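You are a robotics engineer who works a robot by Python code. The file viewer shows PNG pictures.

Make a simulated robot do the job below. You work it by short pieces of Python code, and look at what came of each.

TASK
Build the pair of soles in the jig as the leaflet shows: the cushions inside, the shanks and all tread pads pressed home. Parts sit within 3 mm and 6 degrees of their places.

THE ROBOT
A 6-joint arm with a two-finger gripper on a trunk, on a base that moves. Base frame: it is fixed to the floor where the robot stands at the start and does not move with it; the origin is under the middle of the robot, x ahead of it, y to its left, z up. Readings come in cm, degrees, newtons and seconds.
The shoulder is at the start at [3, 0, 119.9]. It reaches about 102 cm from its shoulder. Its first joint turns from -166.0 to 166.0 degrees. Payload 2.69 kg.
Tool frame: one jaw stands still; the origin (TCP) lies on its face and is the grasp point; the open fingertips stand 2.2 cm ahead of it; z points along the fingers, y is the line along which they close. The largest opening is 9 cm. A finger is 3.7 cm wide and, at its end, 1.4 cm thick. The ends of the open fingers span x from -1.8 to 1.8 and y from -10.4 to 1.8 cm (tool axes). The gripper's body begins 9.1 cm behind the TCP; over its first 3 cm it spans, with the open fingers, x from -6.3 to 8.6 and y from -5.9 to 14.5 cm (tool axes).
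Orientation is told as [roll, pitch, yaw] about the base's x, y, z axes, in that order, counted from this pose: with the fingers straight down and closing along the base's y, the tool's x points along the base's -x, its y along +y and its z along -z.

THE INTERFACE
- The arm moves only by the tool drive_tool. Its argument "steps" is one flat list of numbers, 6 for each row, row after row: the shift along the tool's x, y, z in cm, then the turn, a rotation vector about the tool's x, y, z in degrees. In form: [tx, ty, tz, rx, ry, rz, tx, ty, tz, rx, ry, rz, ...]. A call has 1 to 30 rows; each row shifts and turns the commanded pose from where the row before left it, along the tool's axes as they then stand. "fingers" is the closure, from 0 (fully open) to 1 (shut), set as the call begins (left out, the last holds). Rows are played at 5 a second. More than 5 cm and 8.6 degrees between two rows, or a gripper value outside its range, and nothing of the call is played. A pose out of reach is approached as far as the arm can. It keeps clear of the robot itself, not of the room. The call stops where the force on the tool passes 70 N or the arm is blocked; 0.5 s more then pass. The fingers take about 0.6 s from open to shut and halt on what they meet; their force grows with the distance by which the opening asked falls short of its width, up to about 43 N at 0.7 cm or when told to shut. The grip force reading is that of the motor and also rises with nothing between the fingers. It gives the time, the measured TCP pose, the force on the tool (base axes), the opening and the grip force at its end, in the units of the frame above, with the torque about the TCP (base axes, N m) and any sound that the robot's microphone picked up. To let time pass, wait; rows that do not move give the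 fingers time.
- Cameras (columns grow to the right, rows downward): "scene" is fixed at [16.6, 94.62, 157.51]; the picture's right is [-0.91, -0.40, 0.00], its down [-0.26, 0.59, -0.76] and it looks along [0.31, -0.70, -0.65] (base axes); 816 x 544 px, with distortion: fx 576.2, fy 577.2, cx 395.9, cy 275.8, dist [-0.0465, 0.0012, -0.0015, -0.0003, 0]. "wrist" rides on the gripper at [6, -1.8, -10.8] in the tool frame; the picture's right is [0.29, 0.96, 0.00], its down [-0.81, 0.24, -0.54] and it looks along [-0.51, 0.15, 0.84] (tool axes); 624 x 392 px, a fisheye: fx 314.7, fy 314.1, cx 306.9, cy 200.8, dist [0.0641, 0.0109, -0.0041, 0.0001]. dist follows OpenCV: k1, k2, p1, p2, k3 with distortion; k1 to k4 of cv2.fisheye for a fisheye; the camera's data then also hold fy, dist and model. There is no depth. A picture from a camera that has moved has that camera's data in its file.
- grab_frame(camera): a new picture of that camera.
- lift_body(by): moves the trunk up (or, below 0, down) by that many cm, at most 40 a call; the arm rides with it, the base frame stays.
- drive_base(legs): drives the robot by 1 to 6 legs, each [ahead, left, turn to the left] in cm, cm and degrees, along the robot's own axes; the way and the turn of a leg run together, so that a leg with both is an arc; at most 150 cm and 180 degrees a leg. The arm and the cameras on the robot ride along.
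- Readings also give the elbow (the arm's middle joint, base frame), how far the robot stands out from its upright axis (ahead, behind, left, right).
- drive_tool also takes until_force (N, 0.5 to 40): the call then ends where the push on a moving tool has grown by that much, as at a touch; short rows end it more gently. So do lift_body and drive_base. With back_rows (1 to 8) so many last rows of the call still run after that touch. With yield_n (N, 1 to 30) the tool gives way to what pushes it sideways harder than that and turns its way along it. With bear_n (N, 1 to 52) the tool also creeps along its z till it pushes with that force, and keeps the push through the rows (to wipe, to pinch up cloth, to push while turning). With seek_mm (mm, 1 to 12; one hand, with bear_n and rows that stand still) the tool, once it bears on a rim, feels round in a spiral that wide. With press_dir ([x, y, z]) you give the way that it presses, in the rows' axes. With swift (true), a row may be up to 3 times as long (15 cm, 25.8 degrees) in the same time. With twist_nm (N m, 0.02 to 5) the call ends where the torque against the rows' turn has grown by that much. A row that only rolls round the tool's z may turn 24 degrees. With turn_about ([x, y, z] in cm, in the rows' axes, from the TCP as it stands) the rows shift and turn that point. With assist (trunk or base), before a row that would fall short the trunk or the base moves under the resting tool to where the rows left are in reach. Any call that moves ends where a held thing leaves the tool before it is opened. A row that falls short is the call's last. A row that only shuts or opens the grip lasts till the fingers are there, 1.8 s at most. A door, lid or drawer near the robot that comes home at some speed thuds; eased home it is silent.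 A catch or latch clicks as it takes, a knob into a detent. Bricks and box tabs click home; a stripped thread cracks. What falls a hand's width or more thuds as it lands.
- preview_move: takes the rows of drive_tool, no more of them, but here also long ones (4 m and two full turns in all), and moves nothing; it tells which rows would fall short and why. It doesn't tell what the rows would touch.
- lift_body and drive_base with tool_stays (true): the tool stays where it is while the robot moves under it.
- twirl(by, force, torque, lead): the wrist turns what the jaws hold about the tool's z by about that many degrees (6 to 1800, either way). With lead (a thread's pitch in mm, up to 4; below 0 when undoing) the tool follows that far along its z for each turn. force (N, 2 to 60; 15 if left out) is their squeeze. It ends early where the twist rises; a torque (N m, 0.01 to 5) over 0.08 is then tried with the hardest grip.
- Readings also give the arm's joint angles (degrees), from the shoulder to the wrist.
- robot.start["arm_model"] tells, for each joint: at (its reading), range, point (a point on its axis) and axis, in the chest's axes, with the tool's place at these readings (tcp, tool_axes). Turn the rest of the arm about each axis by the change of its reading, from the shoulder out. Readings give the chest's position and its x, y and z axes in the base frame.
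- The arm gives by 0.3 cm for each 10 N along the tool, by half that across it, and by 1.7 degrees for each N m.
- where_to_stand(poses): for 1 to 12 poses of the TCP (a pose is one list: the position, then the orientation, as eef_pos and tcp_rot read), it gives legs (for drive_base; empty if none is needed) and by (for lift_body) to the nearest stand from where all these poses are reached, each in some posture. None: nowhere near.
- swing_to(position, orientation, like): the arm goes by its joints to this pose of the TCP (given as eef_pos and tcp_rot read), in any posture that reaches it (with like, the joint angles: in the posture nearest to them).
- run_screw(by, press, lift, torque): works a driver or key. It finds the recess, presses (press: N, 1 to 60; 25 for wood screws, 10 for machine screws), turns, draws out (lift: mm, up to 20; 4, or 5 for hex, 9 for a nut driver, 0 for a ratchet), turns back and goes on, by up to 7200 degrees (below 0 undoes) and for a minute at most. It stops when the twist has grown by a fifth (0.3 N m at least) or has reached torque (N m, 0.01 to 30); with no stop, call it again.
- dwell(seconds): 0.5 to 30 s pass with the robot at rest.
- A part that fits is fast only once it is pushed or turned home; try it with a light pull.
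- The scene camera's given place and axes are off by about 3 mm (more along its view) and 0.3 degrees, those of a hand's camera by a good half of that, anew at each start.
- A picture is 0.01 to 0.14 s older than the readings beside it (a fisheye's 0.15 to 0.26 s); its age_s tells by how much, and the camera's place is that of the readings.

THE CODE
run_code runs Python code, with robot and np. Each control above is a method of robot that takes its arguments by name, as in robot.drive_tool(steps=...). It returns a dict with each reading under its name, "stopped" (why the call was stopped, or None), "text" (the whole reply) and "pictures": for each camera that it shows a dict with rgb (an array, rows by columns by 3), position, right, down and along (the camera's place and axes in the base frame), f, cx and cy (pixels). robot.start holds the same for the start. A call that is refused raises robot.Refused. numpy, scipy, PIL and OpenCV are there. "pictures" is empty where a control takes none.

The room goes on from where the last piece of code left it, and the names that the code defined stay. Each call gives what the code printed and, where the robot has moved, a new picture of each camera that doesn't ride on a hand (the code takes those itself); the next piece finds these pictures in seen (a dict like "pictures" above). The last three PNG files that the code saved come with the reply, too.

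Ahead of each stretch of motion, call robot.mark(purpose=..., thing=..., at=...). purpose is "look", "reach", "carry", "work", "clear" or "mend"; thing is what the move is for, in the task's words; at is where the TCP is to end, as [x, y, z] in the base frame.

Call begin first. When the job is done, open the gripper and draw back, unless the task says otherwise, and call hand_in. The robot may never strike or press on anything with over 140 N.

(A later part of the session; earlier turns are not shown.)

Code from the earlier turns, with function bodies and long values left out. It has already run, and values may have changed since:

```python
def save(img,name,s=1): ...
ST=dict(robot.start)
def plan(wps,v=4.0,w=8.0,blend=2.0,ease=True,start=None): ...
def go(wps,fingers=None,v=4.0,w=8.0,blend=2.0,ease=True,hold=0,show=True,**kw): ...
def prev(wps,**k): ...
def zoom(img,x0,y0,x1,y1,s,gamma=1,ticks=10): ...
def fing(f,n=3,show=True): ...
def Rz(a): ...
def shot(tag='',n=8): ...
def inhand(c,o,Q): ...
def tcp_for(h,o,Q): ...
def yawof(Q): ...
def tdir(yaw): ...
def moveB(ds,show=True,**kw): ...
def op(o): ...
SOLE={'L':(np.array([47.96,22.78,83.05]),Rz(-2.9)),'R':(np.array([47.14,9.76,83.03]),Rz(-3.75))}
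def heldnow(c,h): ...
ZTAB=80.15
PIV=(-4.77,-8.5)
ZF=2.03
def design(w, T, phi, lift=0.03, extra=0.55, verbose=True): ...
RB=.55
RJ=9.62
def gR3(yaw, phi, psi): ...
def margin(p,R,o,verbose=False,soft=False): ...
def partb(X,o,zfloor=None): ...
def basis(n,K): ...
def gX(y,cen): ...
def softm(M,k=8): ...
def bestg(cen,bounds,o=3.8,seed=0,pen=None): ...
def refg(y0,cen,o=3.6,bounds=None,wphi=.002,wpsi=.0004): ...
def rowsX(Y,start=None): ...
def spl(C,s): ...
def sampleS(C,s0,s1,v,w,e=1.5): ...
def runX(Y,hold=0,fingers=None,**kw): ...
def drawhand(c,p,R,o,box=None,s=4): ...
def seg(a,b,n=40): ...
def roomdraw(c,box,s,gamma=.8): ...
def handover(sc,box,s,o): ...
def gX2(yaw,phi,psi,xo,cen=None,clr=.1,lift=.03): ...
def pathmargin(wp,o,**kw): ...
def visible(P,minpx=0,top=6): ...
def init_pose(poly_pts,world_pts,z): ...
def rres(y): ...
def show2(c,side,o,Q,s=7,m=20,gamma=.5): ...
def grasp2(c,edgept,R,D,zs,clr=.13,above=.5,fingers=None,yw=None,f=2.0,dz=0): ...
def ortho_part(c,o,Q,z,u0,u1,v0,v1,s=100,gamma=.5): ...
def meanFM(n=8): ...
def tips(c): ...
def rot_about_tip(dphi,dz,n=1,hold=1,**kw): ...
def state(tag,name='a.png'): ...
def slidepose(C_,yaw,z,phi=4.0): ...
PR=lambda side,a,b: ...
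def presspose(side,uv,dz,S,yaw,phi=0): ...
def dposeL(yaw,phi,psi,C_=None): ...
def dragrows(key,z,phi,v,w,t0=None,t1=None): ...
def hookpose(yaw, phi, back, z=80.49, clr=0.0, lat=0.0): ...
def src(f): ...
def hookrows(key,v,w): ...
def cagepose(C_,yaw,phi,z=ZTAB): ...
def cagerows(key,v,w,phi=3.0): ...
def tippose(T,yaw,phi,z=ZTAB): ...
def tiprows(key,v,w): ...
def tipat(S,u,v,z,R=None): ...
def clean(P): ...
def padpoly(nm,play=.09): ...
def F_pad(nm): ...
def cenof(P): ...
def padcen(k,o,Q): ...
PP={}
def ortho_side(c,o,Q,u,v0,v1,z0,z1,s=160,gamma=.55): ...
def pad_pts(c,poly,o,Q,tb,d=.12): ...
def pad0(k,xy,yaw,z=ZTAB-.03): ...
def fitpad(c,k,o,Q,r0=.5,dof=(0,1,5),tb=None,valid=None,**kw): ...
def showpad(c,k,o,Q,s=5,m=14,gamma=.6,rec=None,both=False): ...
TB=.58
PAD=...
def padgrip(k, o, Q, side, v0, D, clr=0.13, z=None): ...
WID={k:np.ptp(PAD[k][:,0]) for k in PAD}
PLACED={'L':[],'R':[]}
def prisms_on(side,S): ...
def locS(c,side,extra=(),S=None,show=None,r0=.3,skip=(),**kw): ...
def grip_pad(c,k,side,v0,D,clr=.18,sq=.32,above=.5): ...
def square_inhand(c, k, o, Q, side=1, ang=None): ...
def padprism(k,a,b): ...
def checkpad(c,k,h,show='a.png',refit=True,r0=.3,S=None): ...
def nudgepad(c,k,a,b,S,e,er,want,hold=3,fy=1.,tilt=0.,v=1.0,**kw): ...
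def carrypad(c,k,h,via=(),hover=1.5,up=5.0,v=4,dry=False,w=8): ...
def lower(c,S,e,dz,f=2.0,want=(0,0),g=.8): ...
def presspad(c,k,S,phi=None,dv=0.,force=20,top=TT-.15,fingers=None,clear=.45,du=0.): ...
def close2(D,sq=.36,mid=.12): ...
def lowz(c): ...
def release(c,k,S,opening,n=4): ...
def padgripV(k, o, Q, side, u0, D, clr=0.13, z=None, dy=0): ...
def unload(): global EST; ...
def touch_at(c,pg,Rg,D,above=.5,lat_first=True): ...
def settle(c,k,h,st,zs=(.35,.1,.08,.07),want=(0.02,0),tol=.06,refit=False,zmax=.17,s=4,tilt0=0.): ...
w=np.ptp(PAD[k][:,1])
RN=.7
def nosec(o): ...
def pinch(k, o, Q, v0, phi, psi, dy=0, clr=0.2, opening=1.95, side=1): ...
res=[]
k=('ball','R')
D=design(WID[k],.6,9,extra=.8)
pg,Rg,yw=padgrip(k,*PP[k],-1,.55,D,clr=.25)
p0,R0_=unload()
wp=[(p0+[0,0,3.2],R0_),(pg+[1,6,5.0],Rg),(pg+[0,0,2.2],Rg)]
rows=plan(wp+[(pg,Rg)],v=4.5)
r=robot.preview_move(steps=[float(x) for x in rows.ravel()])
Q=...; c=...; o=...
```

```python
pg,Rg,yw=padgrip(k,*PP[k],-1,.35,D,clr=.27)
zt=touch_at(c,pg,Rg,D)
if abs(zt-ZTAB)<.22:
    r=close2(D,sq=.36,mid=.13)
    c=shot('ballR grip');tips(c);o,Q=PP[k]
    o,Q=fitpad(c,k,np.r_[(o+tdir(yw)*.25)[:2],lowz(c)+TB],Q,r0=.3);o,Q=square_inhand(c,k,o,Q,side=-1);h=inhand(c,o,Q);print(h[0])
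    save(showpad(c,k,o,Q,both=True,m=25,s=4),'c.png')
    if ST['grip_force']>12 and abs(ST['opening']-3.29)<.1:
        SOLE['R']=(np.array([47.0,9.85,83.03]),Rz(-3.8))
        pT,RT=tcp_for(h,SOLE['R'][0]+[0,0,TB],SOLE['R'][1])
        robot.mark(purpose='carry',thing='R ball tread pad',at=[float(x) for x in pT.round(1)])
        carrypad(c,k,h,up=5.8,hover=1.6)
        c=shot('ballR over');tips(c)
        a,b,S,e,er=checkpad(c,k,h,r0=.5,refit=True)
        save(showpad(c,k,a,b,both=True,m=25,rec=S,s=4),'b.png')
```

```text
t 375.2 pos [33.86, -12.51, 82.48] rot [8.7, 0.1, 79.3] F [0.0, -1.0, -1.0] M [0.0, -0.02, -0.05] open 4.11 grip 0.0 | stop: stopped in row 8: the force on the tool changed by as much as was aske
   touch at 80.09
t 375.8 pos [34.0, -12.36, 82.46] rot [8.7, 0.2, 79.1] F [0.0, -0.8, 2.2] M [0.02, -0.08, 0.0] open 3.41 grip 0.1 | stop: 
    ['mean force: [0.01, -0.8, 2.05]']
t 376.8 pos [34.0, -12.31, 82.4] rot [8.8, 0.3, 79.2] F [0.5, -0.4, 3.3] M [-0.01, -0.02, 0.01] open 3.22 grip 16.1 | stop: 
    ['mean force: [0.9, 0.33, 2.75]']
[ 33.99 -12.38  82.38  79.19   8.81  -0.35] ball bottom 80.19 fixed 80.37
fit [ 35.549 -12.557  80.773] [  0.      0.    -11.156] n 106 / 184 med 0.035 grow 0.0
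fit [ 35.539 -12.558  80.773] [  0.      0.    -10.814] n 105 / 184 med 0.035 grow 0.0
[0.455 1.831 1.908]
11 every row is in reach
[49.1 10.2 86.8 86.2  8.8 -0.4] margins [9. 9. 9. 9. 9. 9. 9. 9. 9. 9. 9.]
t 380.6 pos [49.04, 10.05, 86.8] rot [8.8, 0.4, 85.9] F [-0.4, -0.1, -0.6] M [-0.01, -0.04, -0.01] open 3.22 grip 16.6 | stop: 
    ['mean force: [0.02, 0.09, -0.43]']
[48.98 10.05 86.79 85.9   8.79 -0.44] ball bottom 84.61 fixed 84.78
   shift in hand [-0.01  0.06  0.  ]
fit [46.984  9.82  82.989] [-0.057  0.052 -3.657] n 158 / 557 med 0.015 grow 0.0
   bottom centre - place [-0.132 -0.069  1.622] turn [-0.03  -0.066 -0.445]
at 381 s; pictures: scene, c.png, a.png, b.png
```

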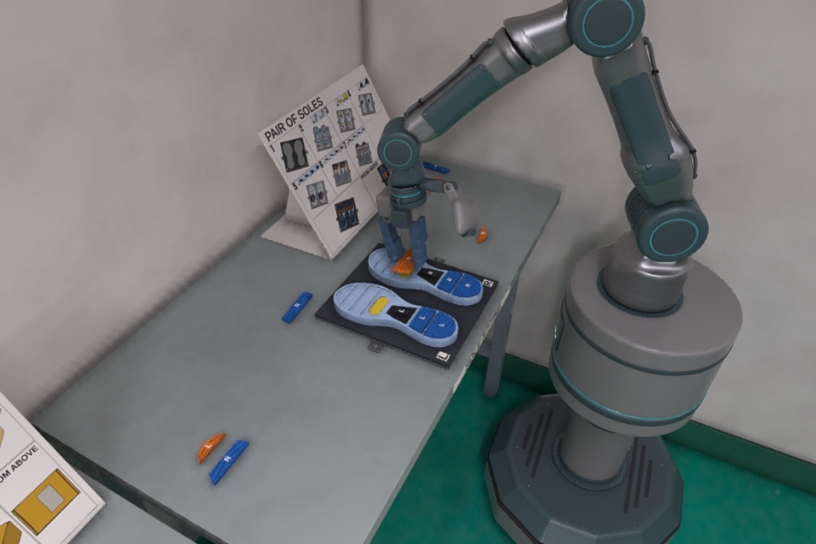

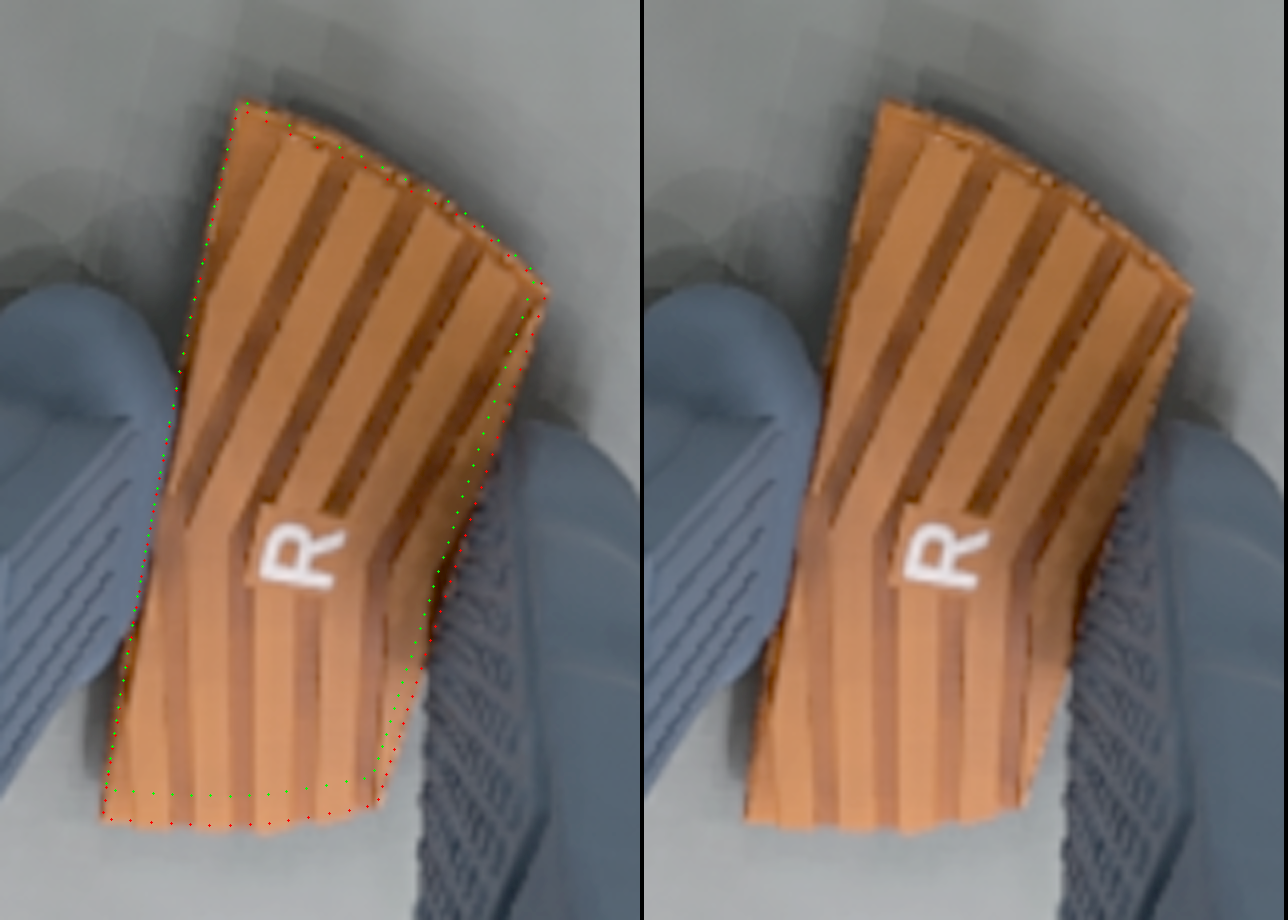

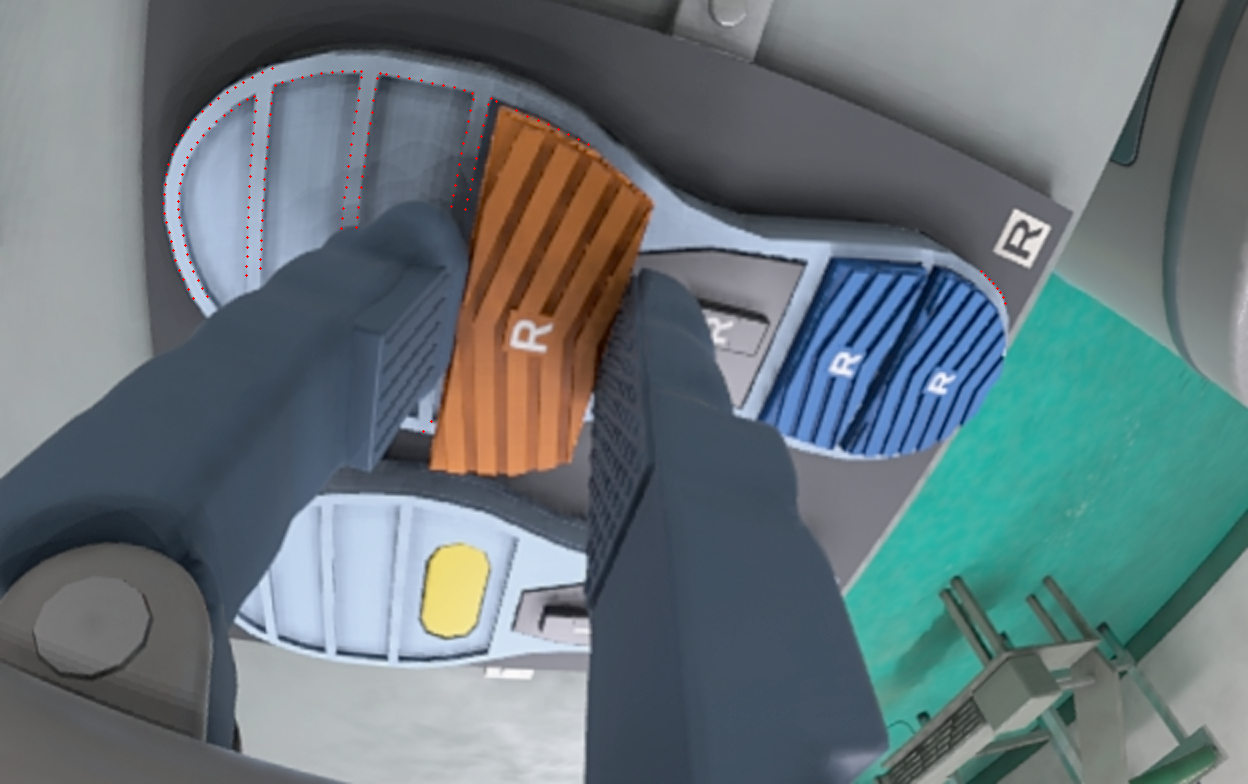

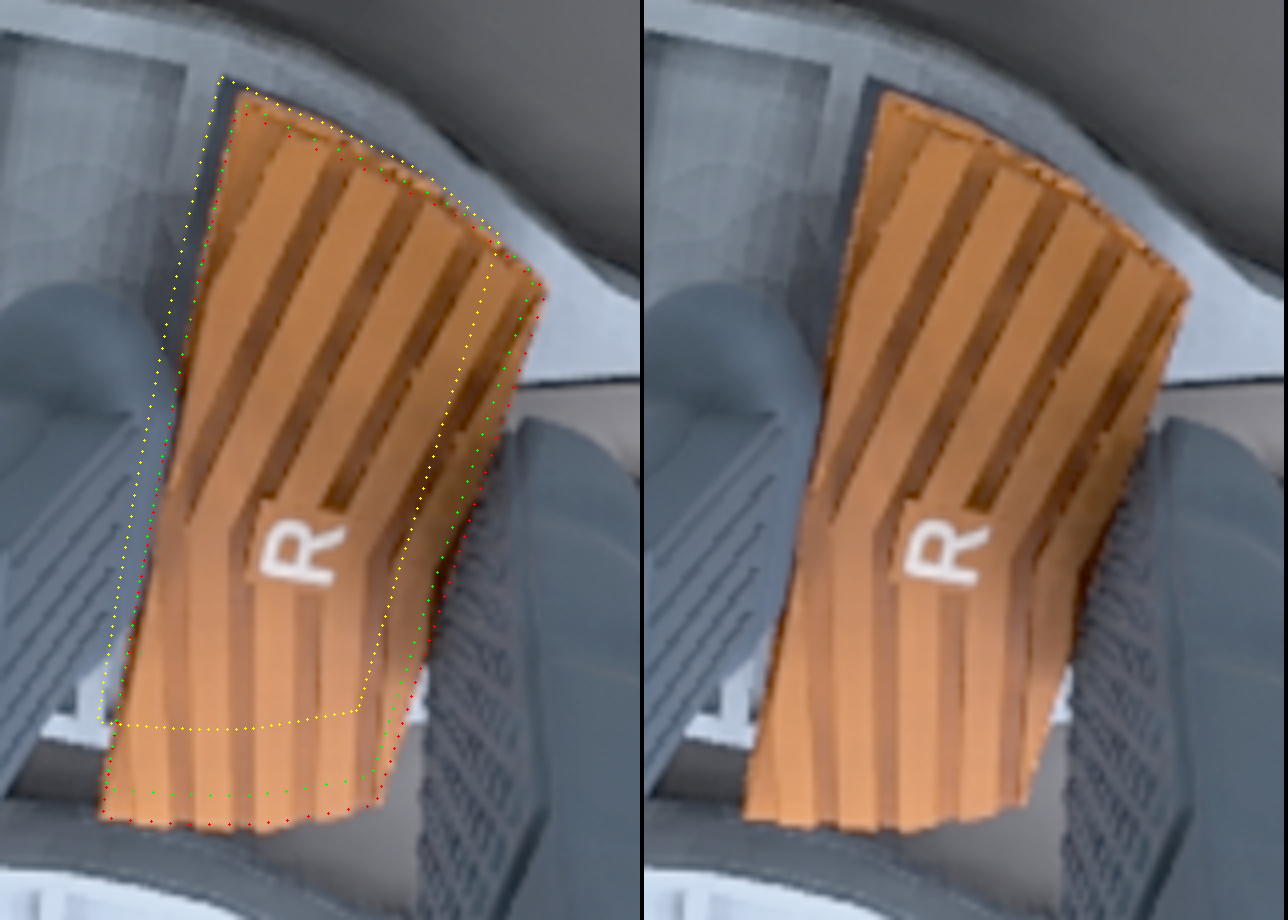

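```python
a,b=heldnow(c,h);a,b=fitpad(c,k,a,b,r0=.2,dof=(0,1),grow=True);print(inhand(c,a,b)[0]-h[0]);h=inhand(c,a,b)
st=checkpad(c,k,h,show=None,refit=False,S=S)
c,st,good=settle(c,k,h,st,want=(0,0));S=st[2]
if good: c,S,d=release(c,k,S,3.65)
```

```text
fit [50.53  10.11  85.188] [-0.087 -0.015 -4.102] n 102 / 184 med 0.036 grow 0.04
[-0.062  0.016  0.002]
fit [46.982  9.822 83.005] [-0.097  0.098 -3.666] n 160 / 557 med 0.015 grow 0.0
   bottom centre - place [-0.141 -0.067  1.61 ] turn [ 0.01  -0.113 -0.436]
t 381.6 pos [49.34, 10.11, 85.55] rot [8.9, 0.5, 86.3] F [0.6, 0.5, -0.2] M [0.02, 0.02, 0.01] open 3.22 grip 16.8 | stop: 
    ['mean force: [-0.04, 0.16, -0.37]']
fit [47.094  9.884 83.025] [-0.114  0.166 -3.656] n 141 / 557 med 0.016 grow 0.0
   bottom centre - place [-0.    -0.013  0.37 ] turn [-0.051 -0.145  0.006]
t 382.5 pos [49.38, 10.16, 85.18] rot [8.9, 0.5, 86.3] F [-0.4, -0.6, -1.3] M [0.0, 0.03, -0.01] open 3.22 grip 16.6 | stop: 
    ['mean force: [0.26, -0.09, -0.37]']
fit [47.183  9.886 83.041] [-0.128  0.221 -3.721] n 141 / 557 med 0.017 grow 0.0
   bottom centre - place [-0.023  0.005  0.03 ] turn [-0.076 -0.166  0.067]
t 383.5 pos [49.38, 10.18, 85.16] rot [8.9, 0.5, 86.3] F [-0.1, 0.2, -0.1] M [-0.01, -0.02, -0.01] open 3.64 grip 0.0 | stop: 
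    ['mean force: [-0.05, -0.42, -0.31]']
   lies off by [ 0.03 -0.02] -0.2
at 384 s; pictures: scene, a.png, b.png
```

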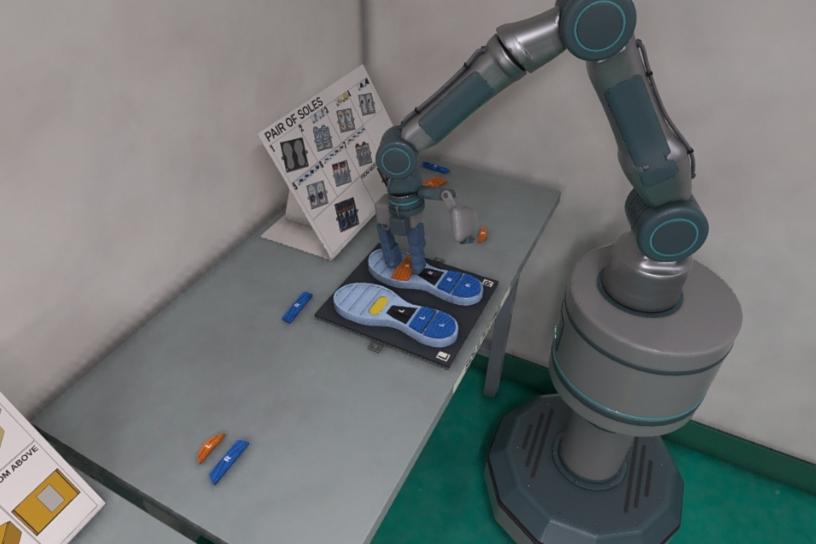

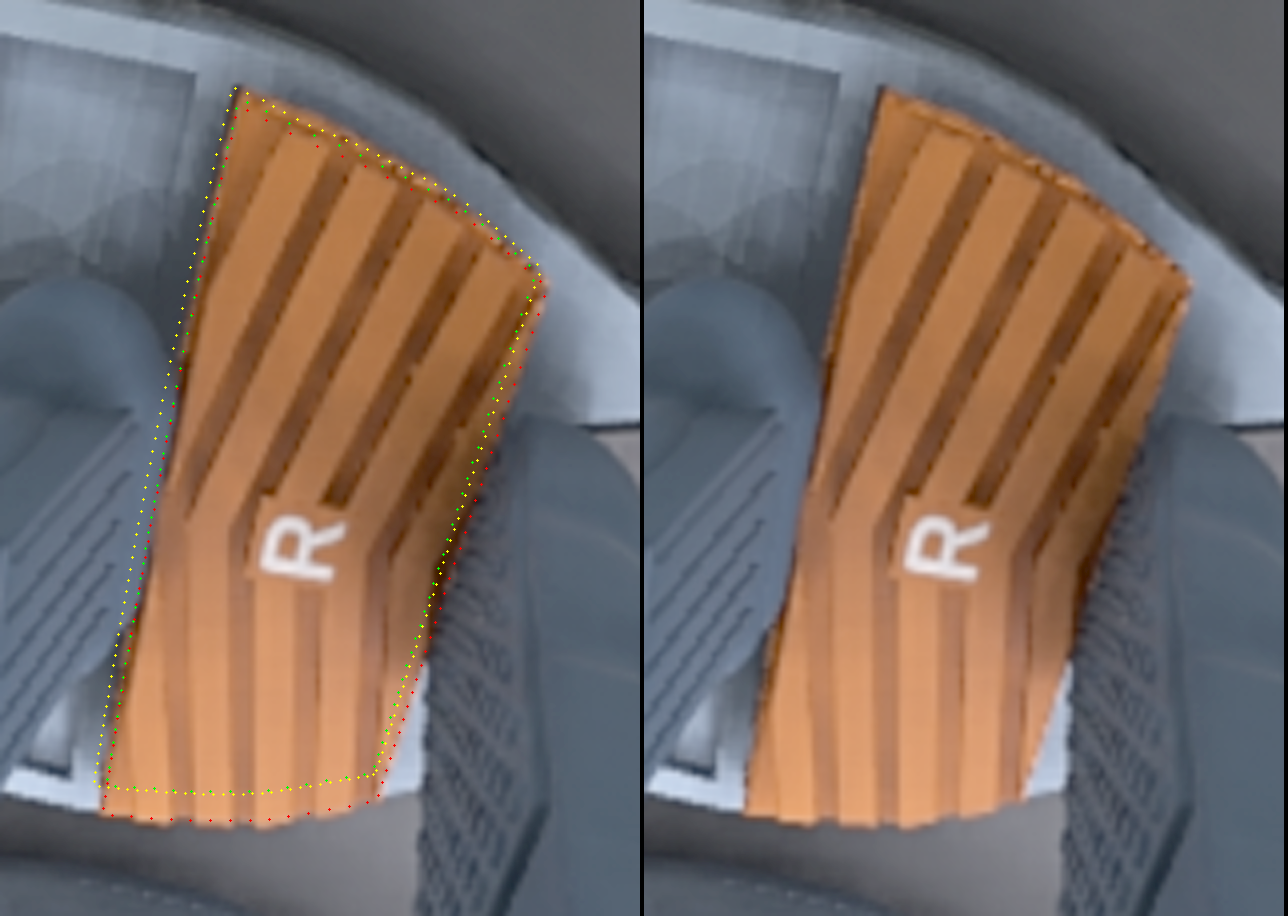

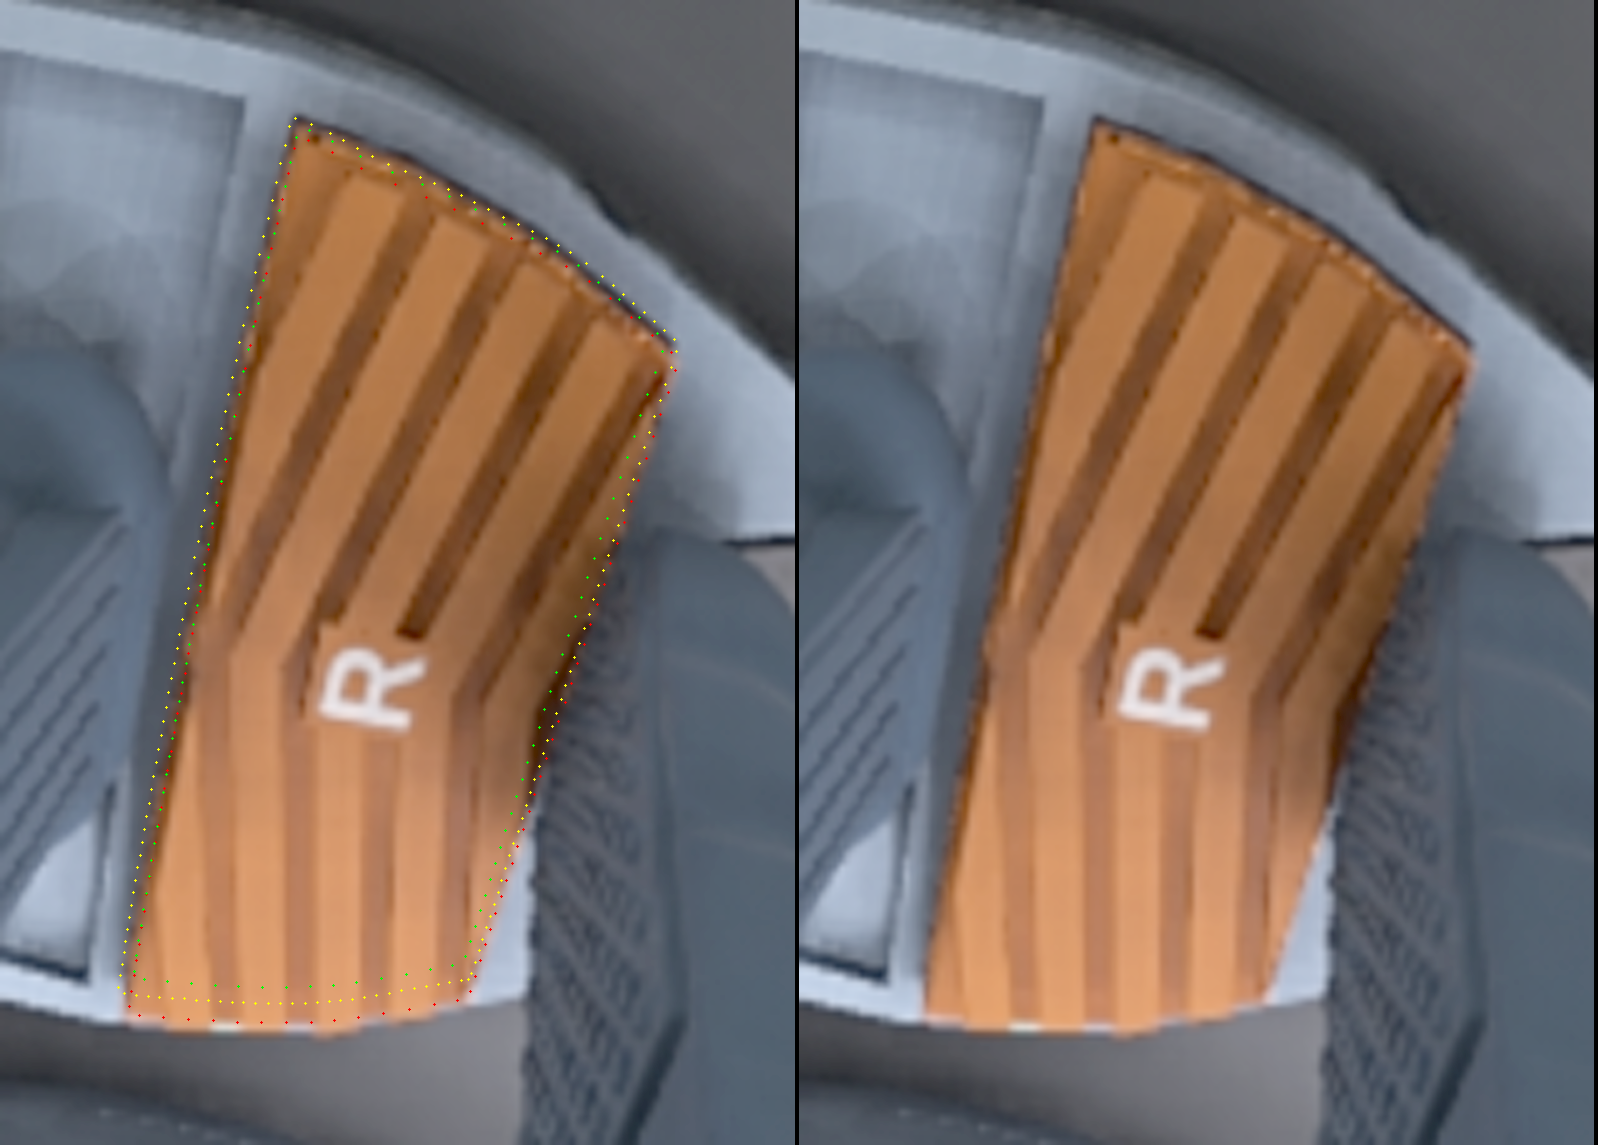

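```python
c,ok=presspad(c,k,S)
if ok:
    PLACED['R'].append('ball')
    k=('s1','R');D=design(np.ptp(PAD[k][:,1])-.05,.6,9.0,extra=.8)
    pg,Rg,yw=padgripV(k,*PP[k],1,6.55,D,clr=.17);print(pg,yw);margin(pg,Rg,D['pre'],True)
    robot.mark(purpose='reach',thing='R first strip tread pad',at=[float(x) for x in pg.round(1)])
    p0,R0_=unload()
    wp=[(p0+[0,0,3.2],R0_),(pg+[-2,-1.5,5.0],Rg),(pg+[0,0,2.0],Rg)];prev(wp,v=4.5);print(pathmargin(wp,D['pre'],v=4.5))
    go(wp,fingers=0.,v=4.5,blend=2,hold=4)
    c=shot('s1R hover');tips(c)
    o,Q=fitpad(c,k,*PP[k],grow=True);print(padcen(k,o,Q)-padcen(k,*PP[k]));PP[k]=(o,Q)
    save(zoom(c['rgb'],0,0,624,392,2,.6,0),'w.png');save(showpad(c,k,o,Q),'a.png')
```

```text
t 385.0 pos [51.3, 10.2, 86.25] rot [8.8, -0.1, 86.5] F [-0.9, -0.9, 0.0] M [-0.02, 0.01, 0.04] open 3.64 grip 0.1 | stop: 
t 386.6 pos [51.24, 10.22, 85.38] rot [8.9, -0.1, 86.5] F [-3.4, -0.3, 19.4] M [-0.05, 0.09, -0.02] open 3.64 grip 0.1 | stop: 
    ['mean force: [-1.94, -0.53, 15.1]', 'heard: snap']
   tip in sole frame [3.67 0.53 0.41] SNAP
{'w': 8.6, 'T': 0.6, 'phi': 9.0, 'o': 8.49, 'pre': 9.0, 'H': 2.11, 'Hpre': 2.01, 'hf': 0.24, 'tip': 0.11, 'ballb': 0.03}
[66.667 31.398 82.155] 0.3536547254722109
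leaflet 8.9 (mov), back 18.8 (block), right 59.9 (fore), strut 17.9 (mov), table 8.5 (body) reach 70.2
14 every row is in reach
[6.7 6.9 5.8 5.  4.4 4.  3.9 4.1 4.6 5.4 6.4 7.  5.8 5.3]
t 390.3 pos [66.81, 31.33, 84.23] rot [9.5, -0.1, 0.2] F [0.2, 0.0, -0.4] M [-0.02, 0.01, -0.02] open 8.98 grip 0.1 | stop: 
    ['mean force: [0.0, -0.04, -0.25]']
[66.75 31.37 84.24  0.15  9.44  0.08] ball bottom 82.26 fixed 82.23
fit [67.088 27.125 80.7  ] [0.    0.    0.322] n 173 / 173 med 0.009 grow 0.025
[0.151 0.029 0.   ]
at 390 s; pictures: scene, w.png, a.png
```

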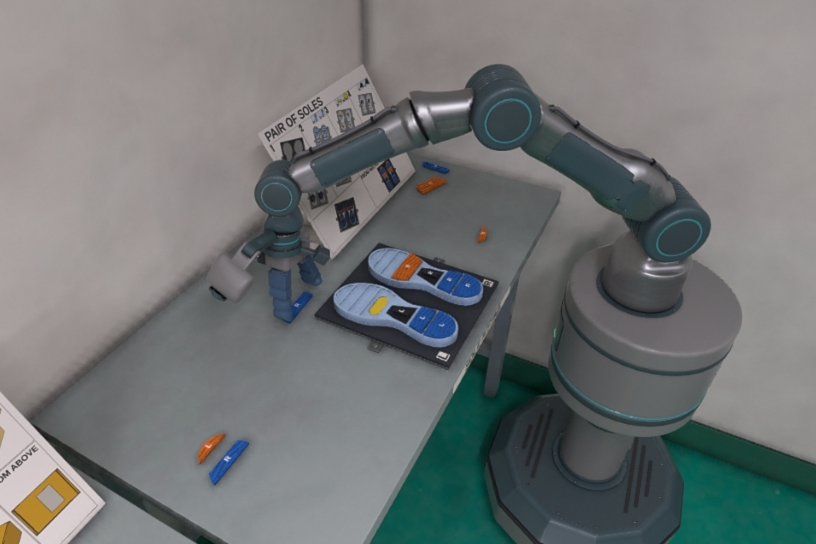

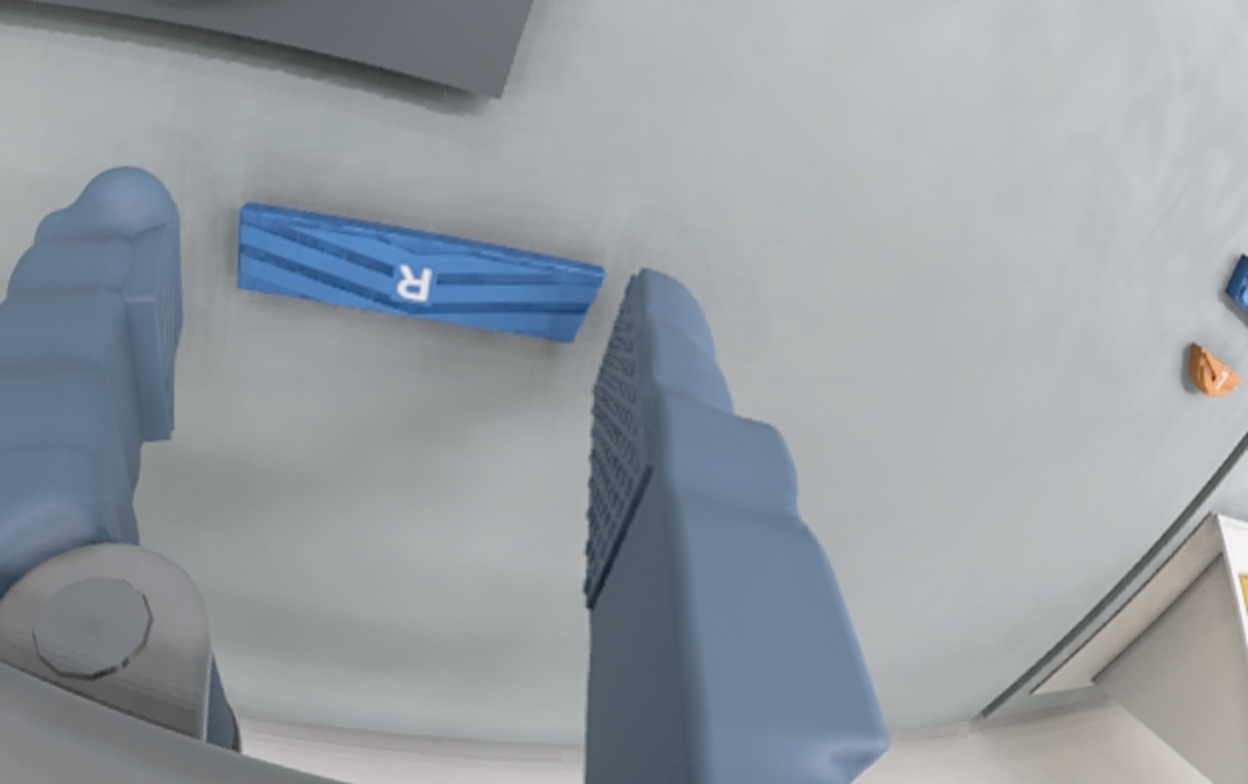

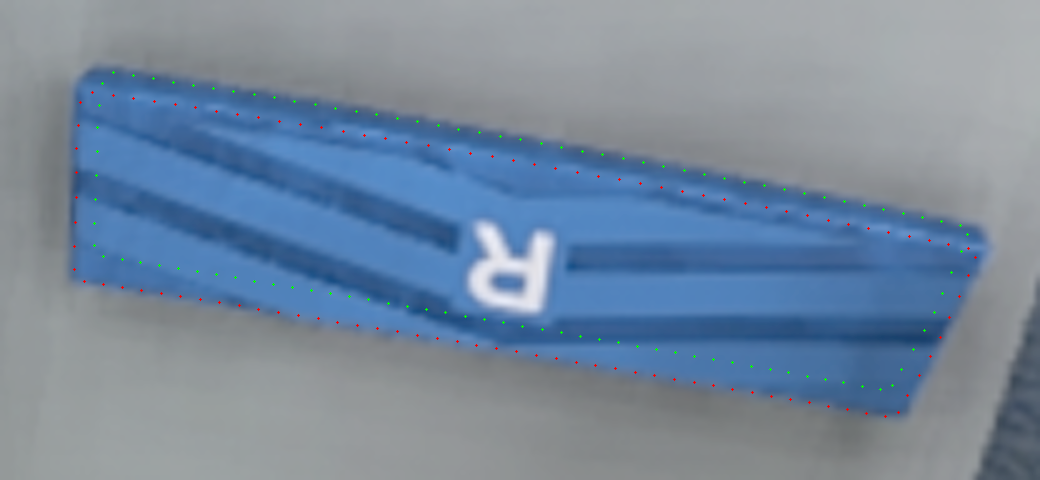

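```python
pg,Rg,yw=padgripV(k,*PP[k],1,7.0,D,clr=.2)
zt=touch_at(c,pg,Rg,D)
c=shot('s1R touch');tips(c)
o,Q=fitpad(c,k,*PP[k],grow=True,r0=.3);P_=(o+np.c_[PAD[k],np.zeros(len(PAD[k]))]@Q.T-c['p'])@c['R'];print(P_[:,1].min(),P_[:,1].max())
if abs(zt-ZTAB)<.22:
    r=moveB([(0,0,.06),(0,0,0),(0,0,0),(0,0,0),(0,0,0)],fingers=op(8.13))
    c=shot('s1R grip');tips(c)
    o,Q=fitpad(c,k,np.r_[(o+tdir(yw)*.15)[:2],lowz(c)+TB],Q,r0=.3,grow=True);h=inhand(c,o,Q);print(h[0])
save(showpad(c,k,o,Q,m=30,s=5),'c.png')
```

```text
t 392.8 pos [67.25, 31.61, 82.16] rot [8.8, 0.1, 0.2] F [0.4, 1.9, 1.7] M [0.19, -0.1, 0.01] open 8.98 grip 0.2 | stop: stopped in row 9: the force on the tool changed by as much as was aske
   touch at 80.15
[67.14 31.52 82.14  0.18  8.72 -0.13] ball bottom 80.29 fixed 80.14
fit [66.91 27.16 80.7 ] [0.    0.    0.393] n 162 / 173 med 0.007 grow 0.014
-8.753267957032046 -0.209157132836216
t 394.1 pos [67.29, 31.44, 82.33] rot [8.6, 0.3, 0.7] F [-0.3, 0.7, 0.8] M [0.03, 0.0, 0.03] open 8.44 grip 16.9 | stop: 
    ['mean force: [0.16, -0.11, 0.11]']
[67.21 31.5  82.29  0.72  8.6  -0.31] ball bottom 80.25 fixed 80.28
fit [67.038 27.279 80.83 ] [0.    0.    0.903] n 157 / 173 med 0.007 grow 0.017
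[ 7.01  -4.856  0.779]
at 394 s; pictures: scene, c.png
```

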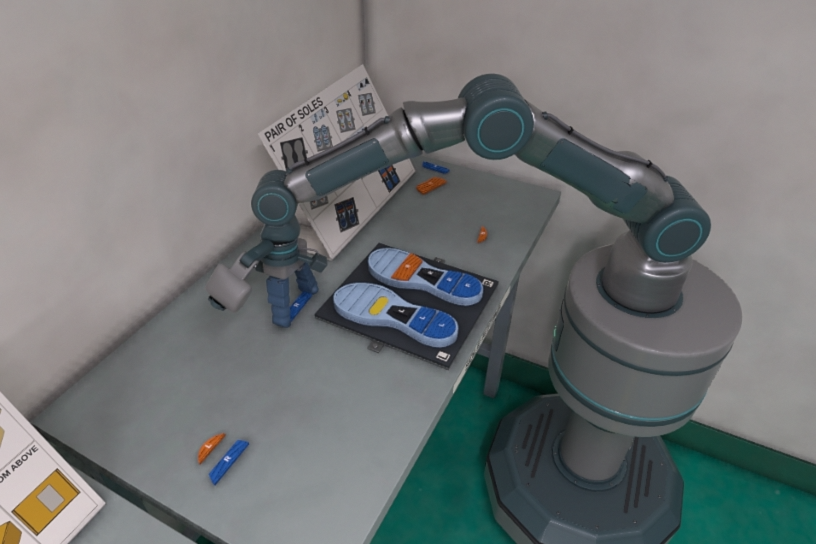

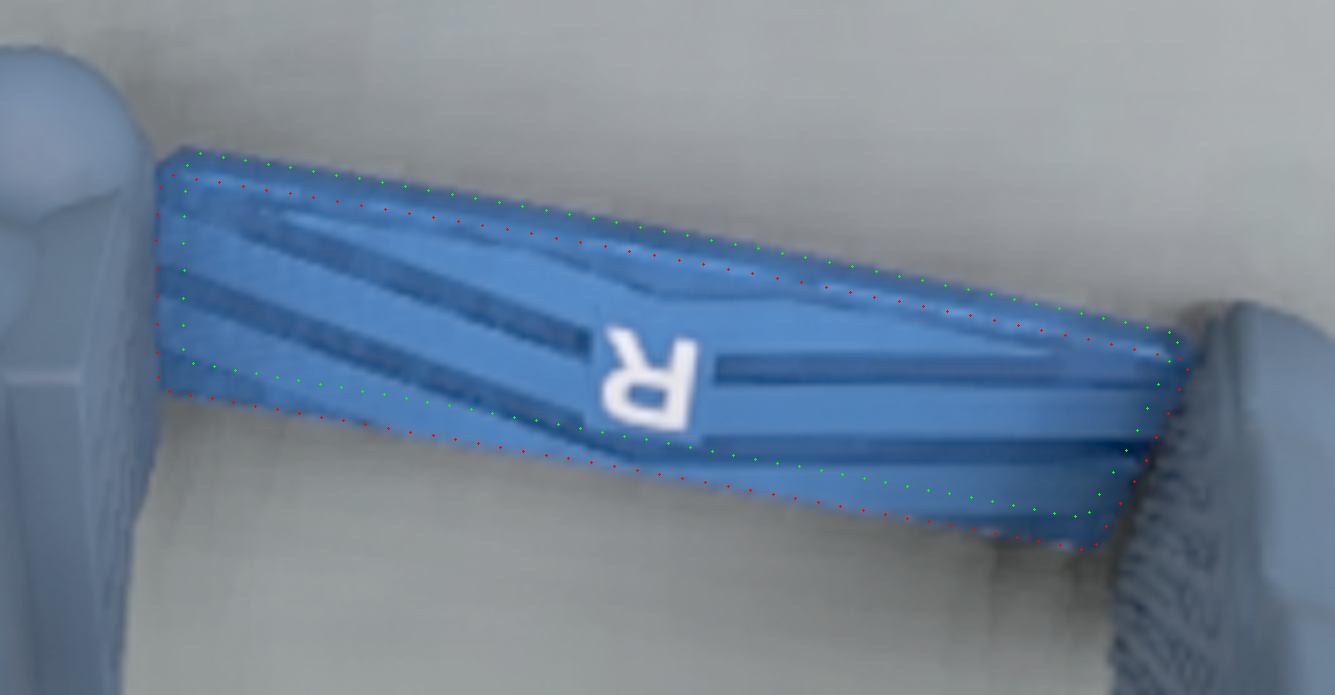

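```python
o,Q=fitpad(c,k,np.r_[o[:2],80.18+TB],Q,r0=.2,grow=True);h=inhand(c,o,Q)
SOLE['R']=(np.array([47.0,9.85,83.03]),Rz(-3.8))
pT,RT=tcp_for(h,SOLE['R'][0]+[0,0,TB],SOLE['R'][1])
robot.mark(purpose='carry',thing='R first strip tread pad',at=[float(x) for x in pT.round(1)])
carrypad(c,k,h,up=6.0,hover=1.8,v=3.5)
c=shot('s1R over');tips(c)
a,b,S,e,er=checkpad(c,k,h,r0=.5,refit=True)
save(showpad(c,k,a,b,m=30,rec=S,s=5),'b.png')
```

```text
fit [67.071 27.255 80.76 ] [0.    0.    0.897] n 157 / 173 med 0.006 grow 0.023
10 every row is in reach
[54.3 14.1 86.9 -4.   8.6 -0.3] margins [4.8 4.5 5.3 7.  6.6 7.7 9.  9.  9.  9. ]
t 397.0 pos [54.23, 13.99, 86.82] rot [8.9, 0.1, -4.2] F [0.0, -0.3, 0.4] M [-0.02, -0.01, 0.0] open 8.44 grip 17.0 | stop: 
    ['mean force: [-0.29, 0.11, -0.17]']
[54.21 14.02 86.79 -4.16  8.82 -0.07] ball bottom 84.72 fixed 84.79
   shift in hand [-0.01 -0.02 -0.  ]
fit [46.988  9.742 83.08 ] [-0.585  0.098 -3.816] n 183 / 463 med 0.022 grow 0.0
   bottom centre - place [-0.093  0.038  1.603] turn [ 0.808 -0.343 -0.169]
at 397 s; pictures: scene, a.png, b.png
```

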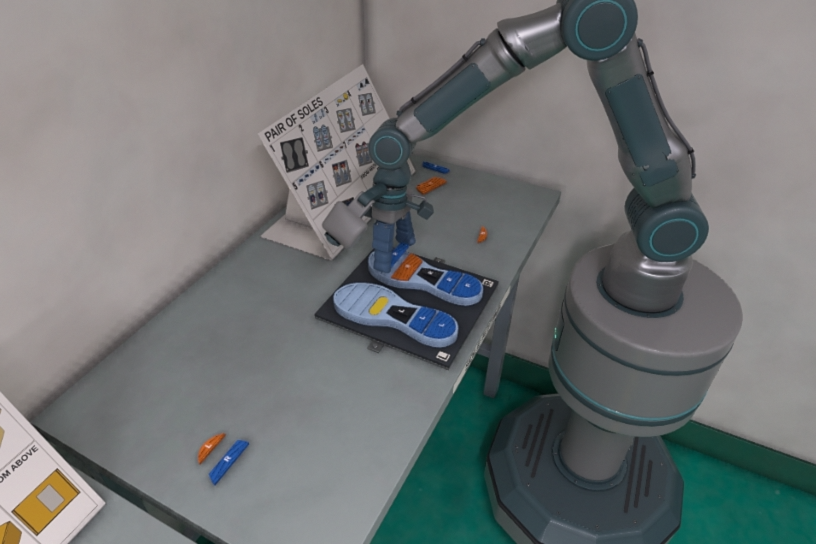

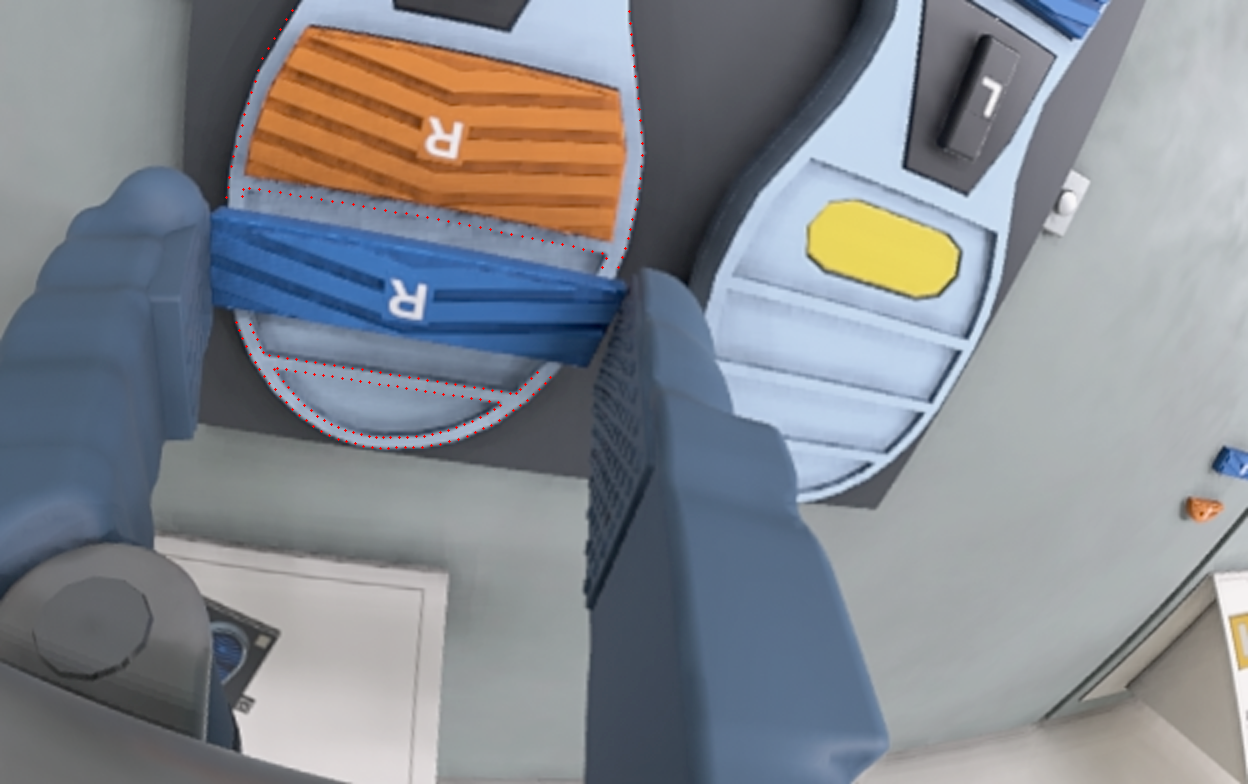

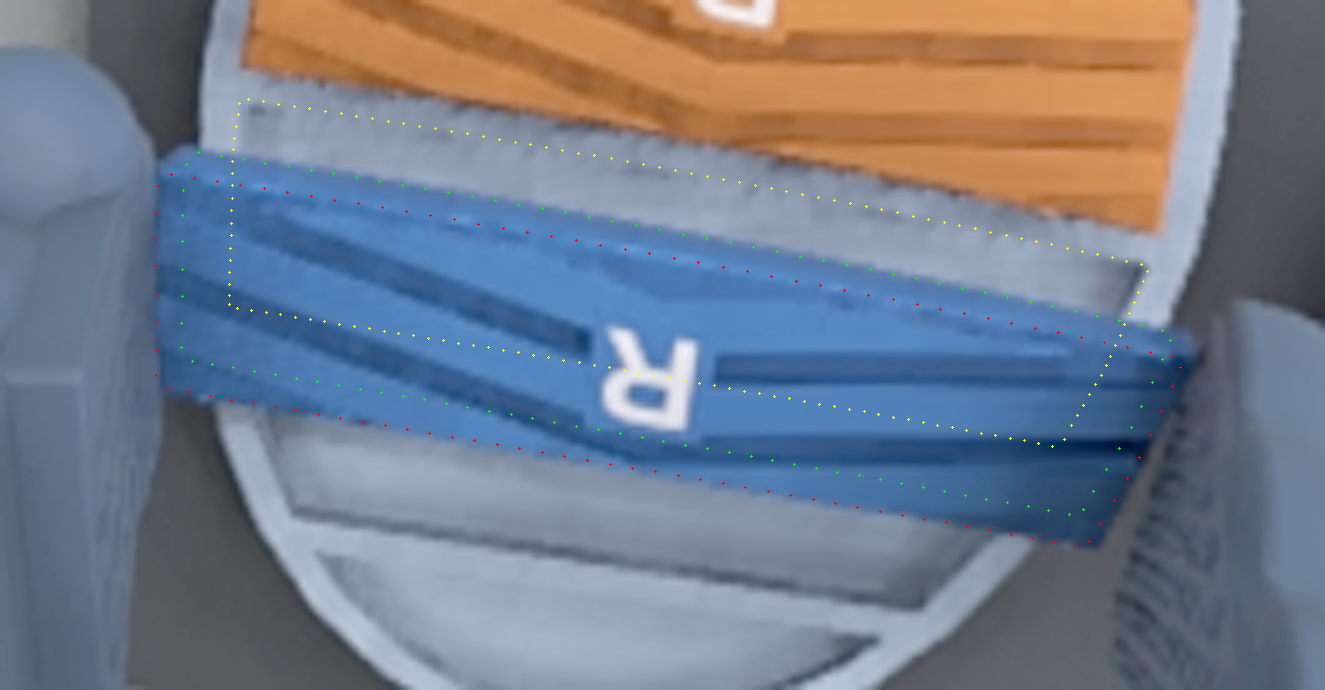

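```python
st=checkpad(c,k,h,show=None,refit=False,S=S)
c,st,good=settle(c,k,h,st,want=(0,0),zs=(.4,.12,.1,.1),zmax=.19);S=st[2]
save(showpad(c,k,st[0],st[1],m=30,rec=S,s=5),'a.png')
def release(c,k,S,opening,n=4,s=5,both=True):
    r=fing(op(opening),n)
    c=shot('%s%s released'%k)
    S=locS(c,k[1],padprism(k,S[0]+[0,0,TB-.15],S[1]),S=S,verbose=False)
    o,Q=S[0]+S[1][:,2]*(TB-.18),S[1];ce=np.r_[cenof(PAD[k]),0]
    try:
        o2,Q2=fitpad(c,k,o,Q,r0=.25,verbose=False,grow=True);d=S[1].T@(o2+Q2@ce-o-Q@ce);print('   lies off by',d[:2].round(2),round(yawof(Q.T@Q2),1))
    except Exception as ex: d=None
    save(showpad(c,k,o,Q,both=both,m=25,rec=S,s=s),'b.png');return c,S,d
if good: c,S,d=release(c,k,S,8.9,both=False)
```

```text
fit [47.013  9.777 83.051] [-0.91   0.108 -3.968] n 177 / 463 med 0.021 grow 0.0
   bottom centre - place [-0.106  0.031  1.637] turn [ 1.134 -0.355 -0.019]
t 398.1 pos [54.27, 14.03, 85.57] rot [8.9, 0.1, -4.2] F [0.0, 0.5, -0.5] M [0.01, 0.02, 0.0] open 8.44 grip 17.2 | stop: 
    ['mean force: [-0.22, -0.11, 0.12]']
fit [46.936  9.925 83.13 ] [-0.925  0.137 -3.874] n 178 / 463 med 0.019 grow 0.0
   bottom centre - place [-0.023 -0.071  0.402] turn [ 1.161 -0.401 -0.072]
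t 399.0 pos [54.32, 14.05, 85.3] rot [8.8, 0.1, -4.2] F [0.2, 0.0, 0.4] M [0.01, 0.02, 0.03] open 8.44 grip 16.5 | stop: 
    ['mean force: [0.06, 0.0, -0.39]']
fit [47.059  9.863 83.048] [-0.951  0.154 -3.911] n 175 / 463 med 0.019 grow 0.0
   bottom centre - place [-0.031 -0.015  0.127] turn [ 1.123 -0.434 -0.072]
t 400.2 pos [54.32, 14.08, 85.26] rot [8.8, 0.1, -4.2] F [-0.4, 0.6, -0.2] M [0.03, 0.02, 0.02] open 8.89 grip 0.2 | stop: 
    ['mean force: [0.11, 0.13, 0.03]']
   lies off by [-0.08 -0.02] 0.3
at 400 s; pictures: scene, a.png, b.png
```

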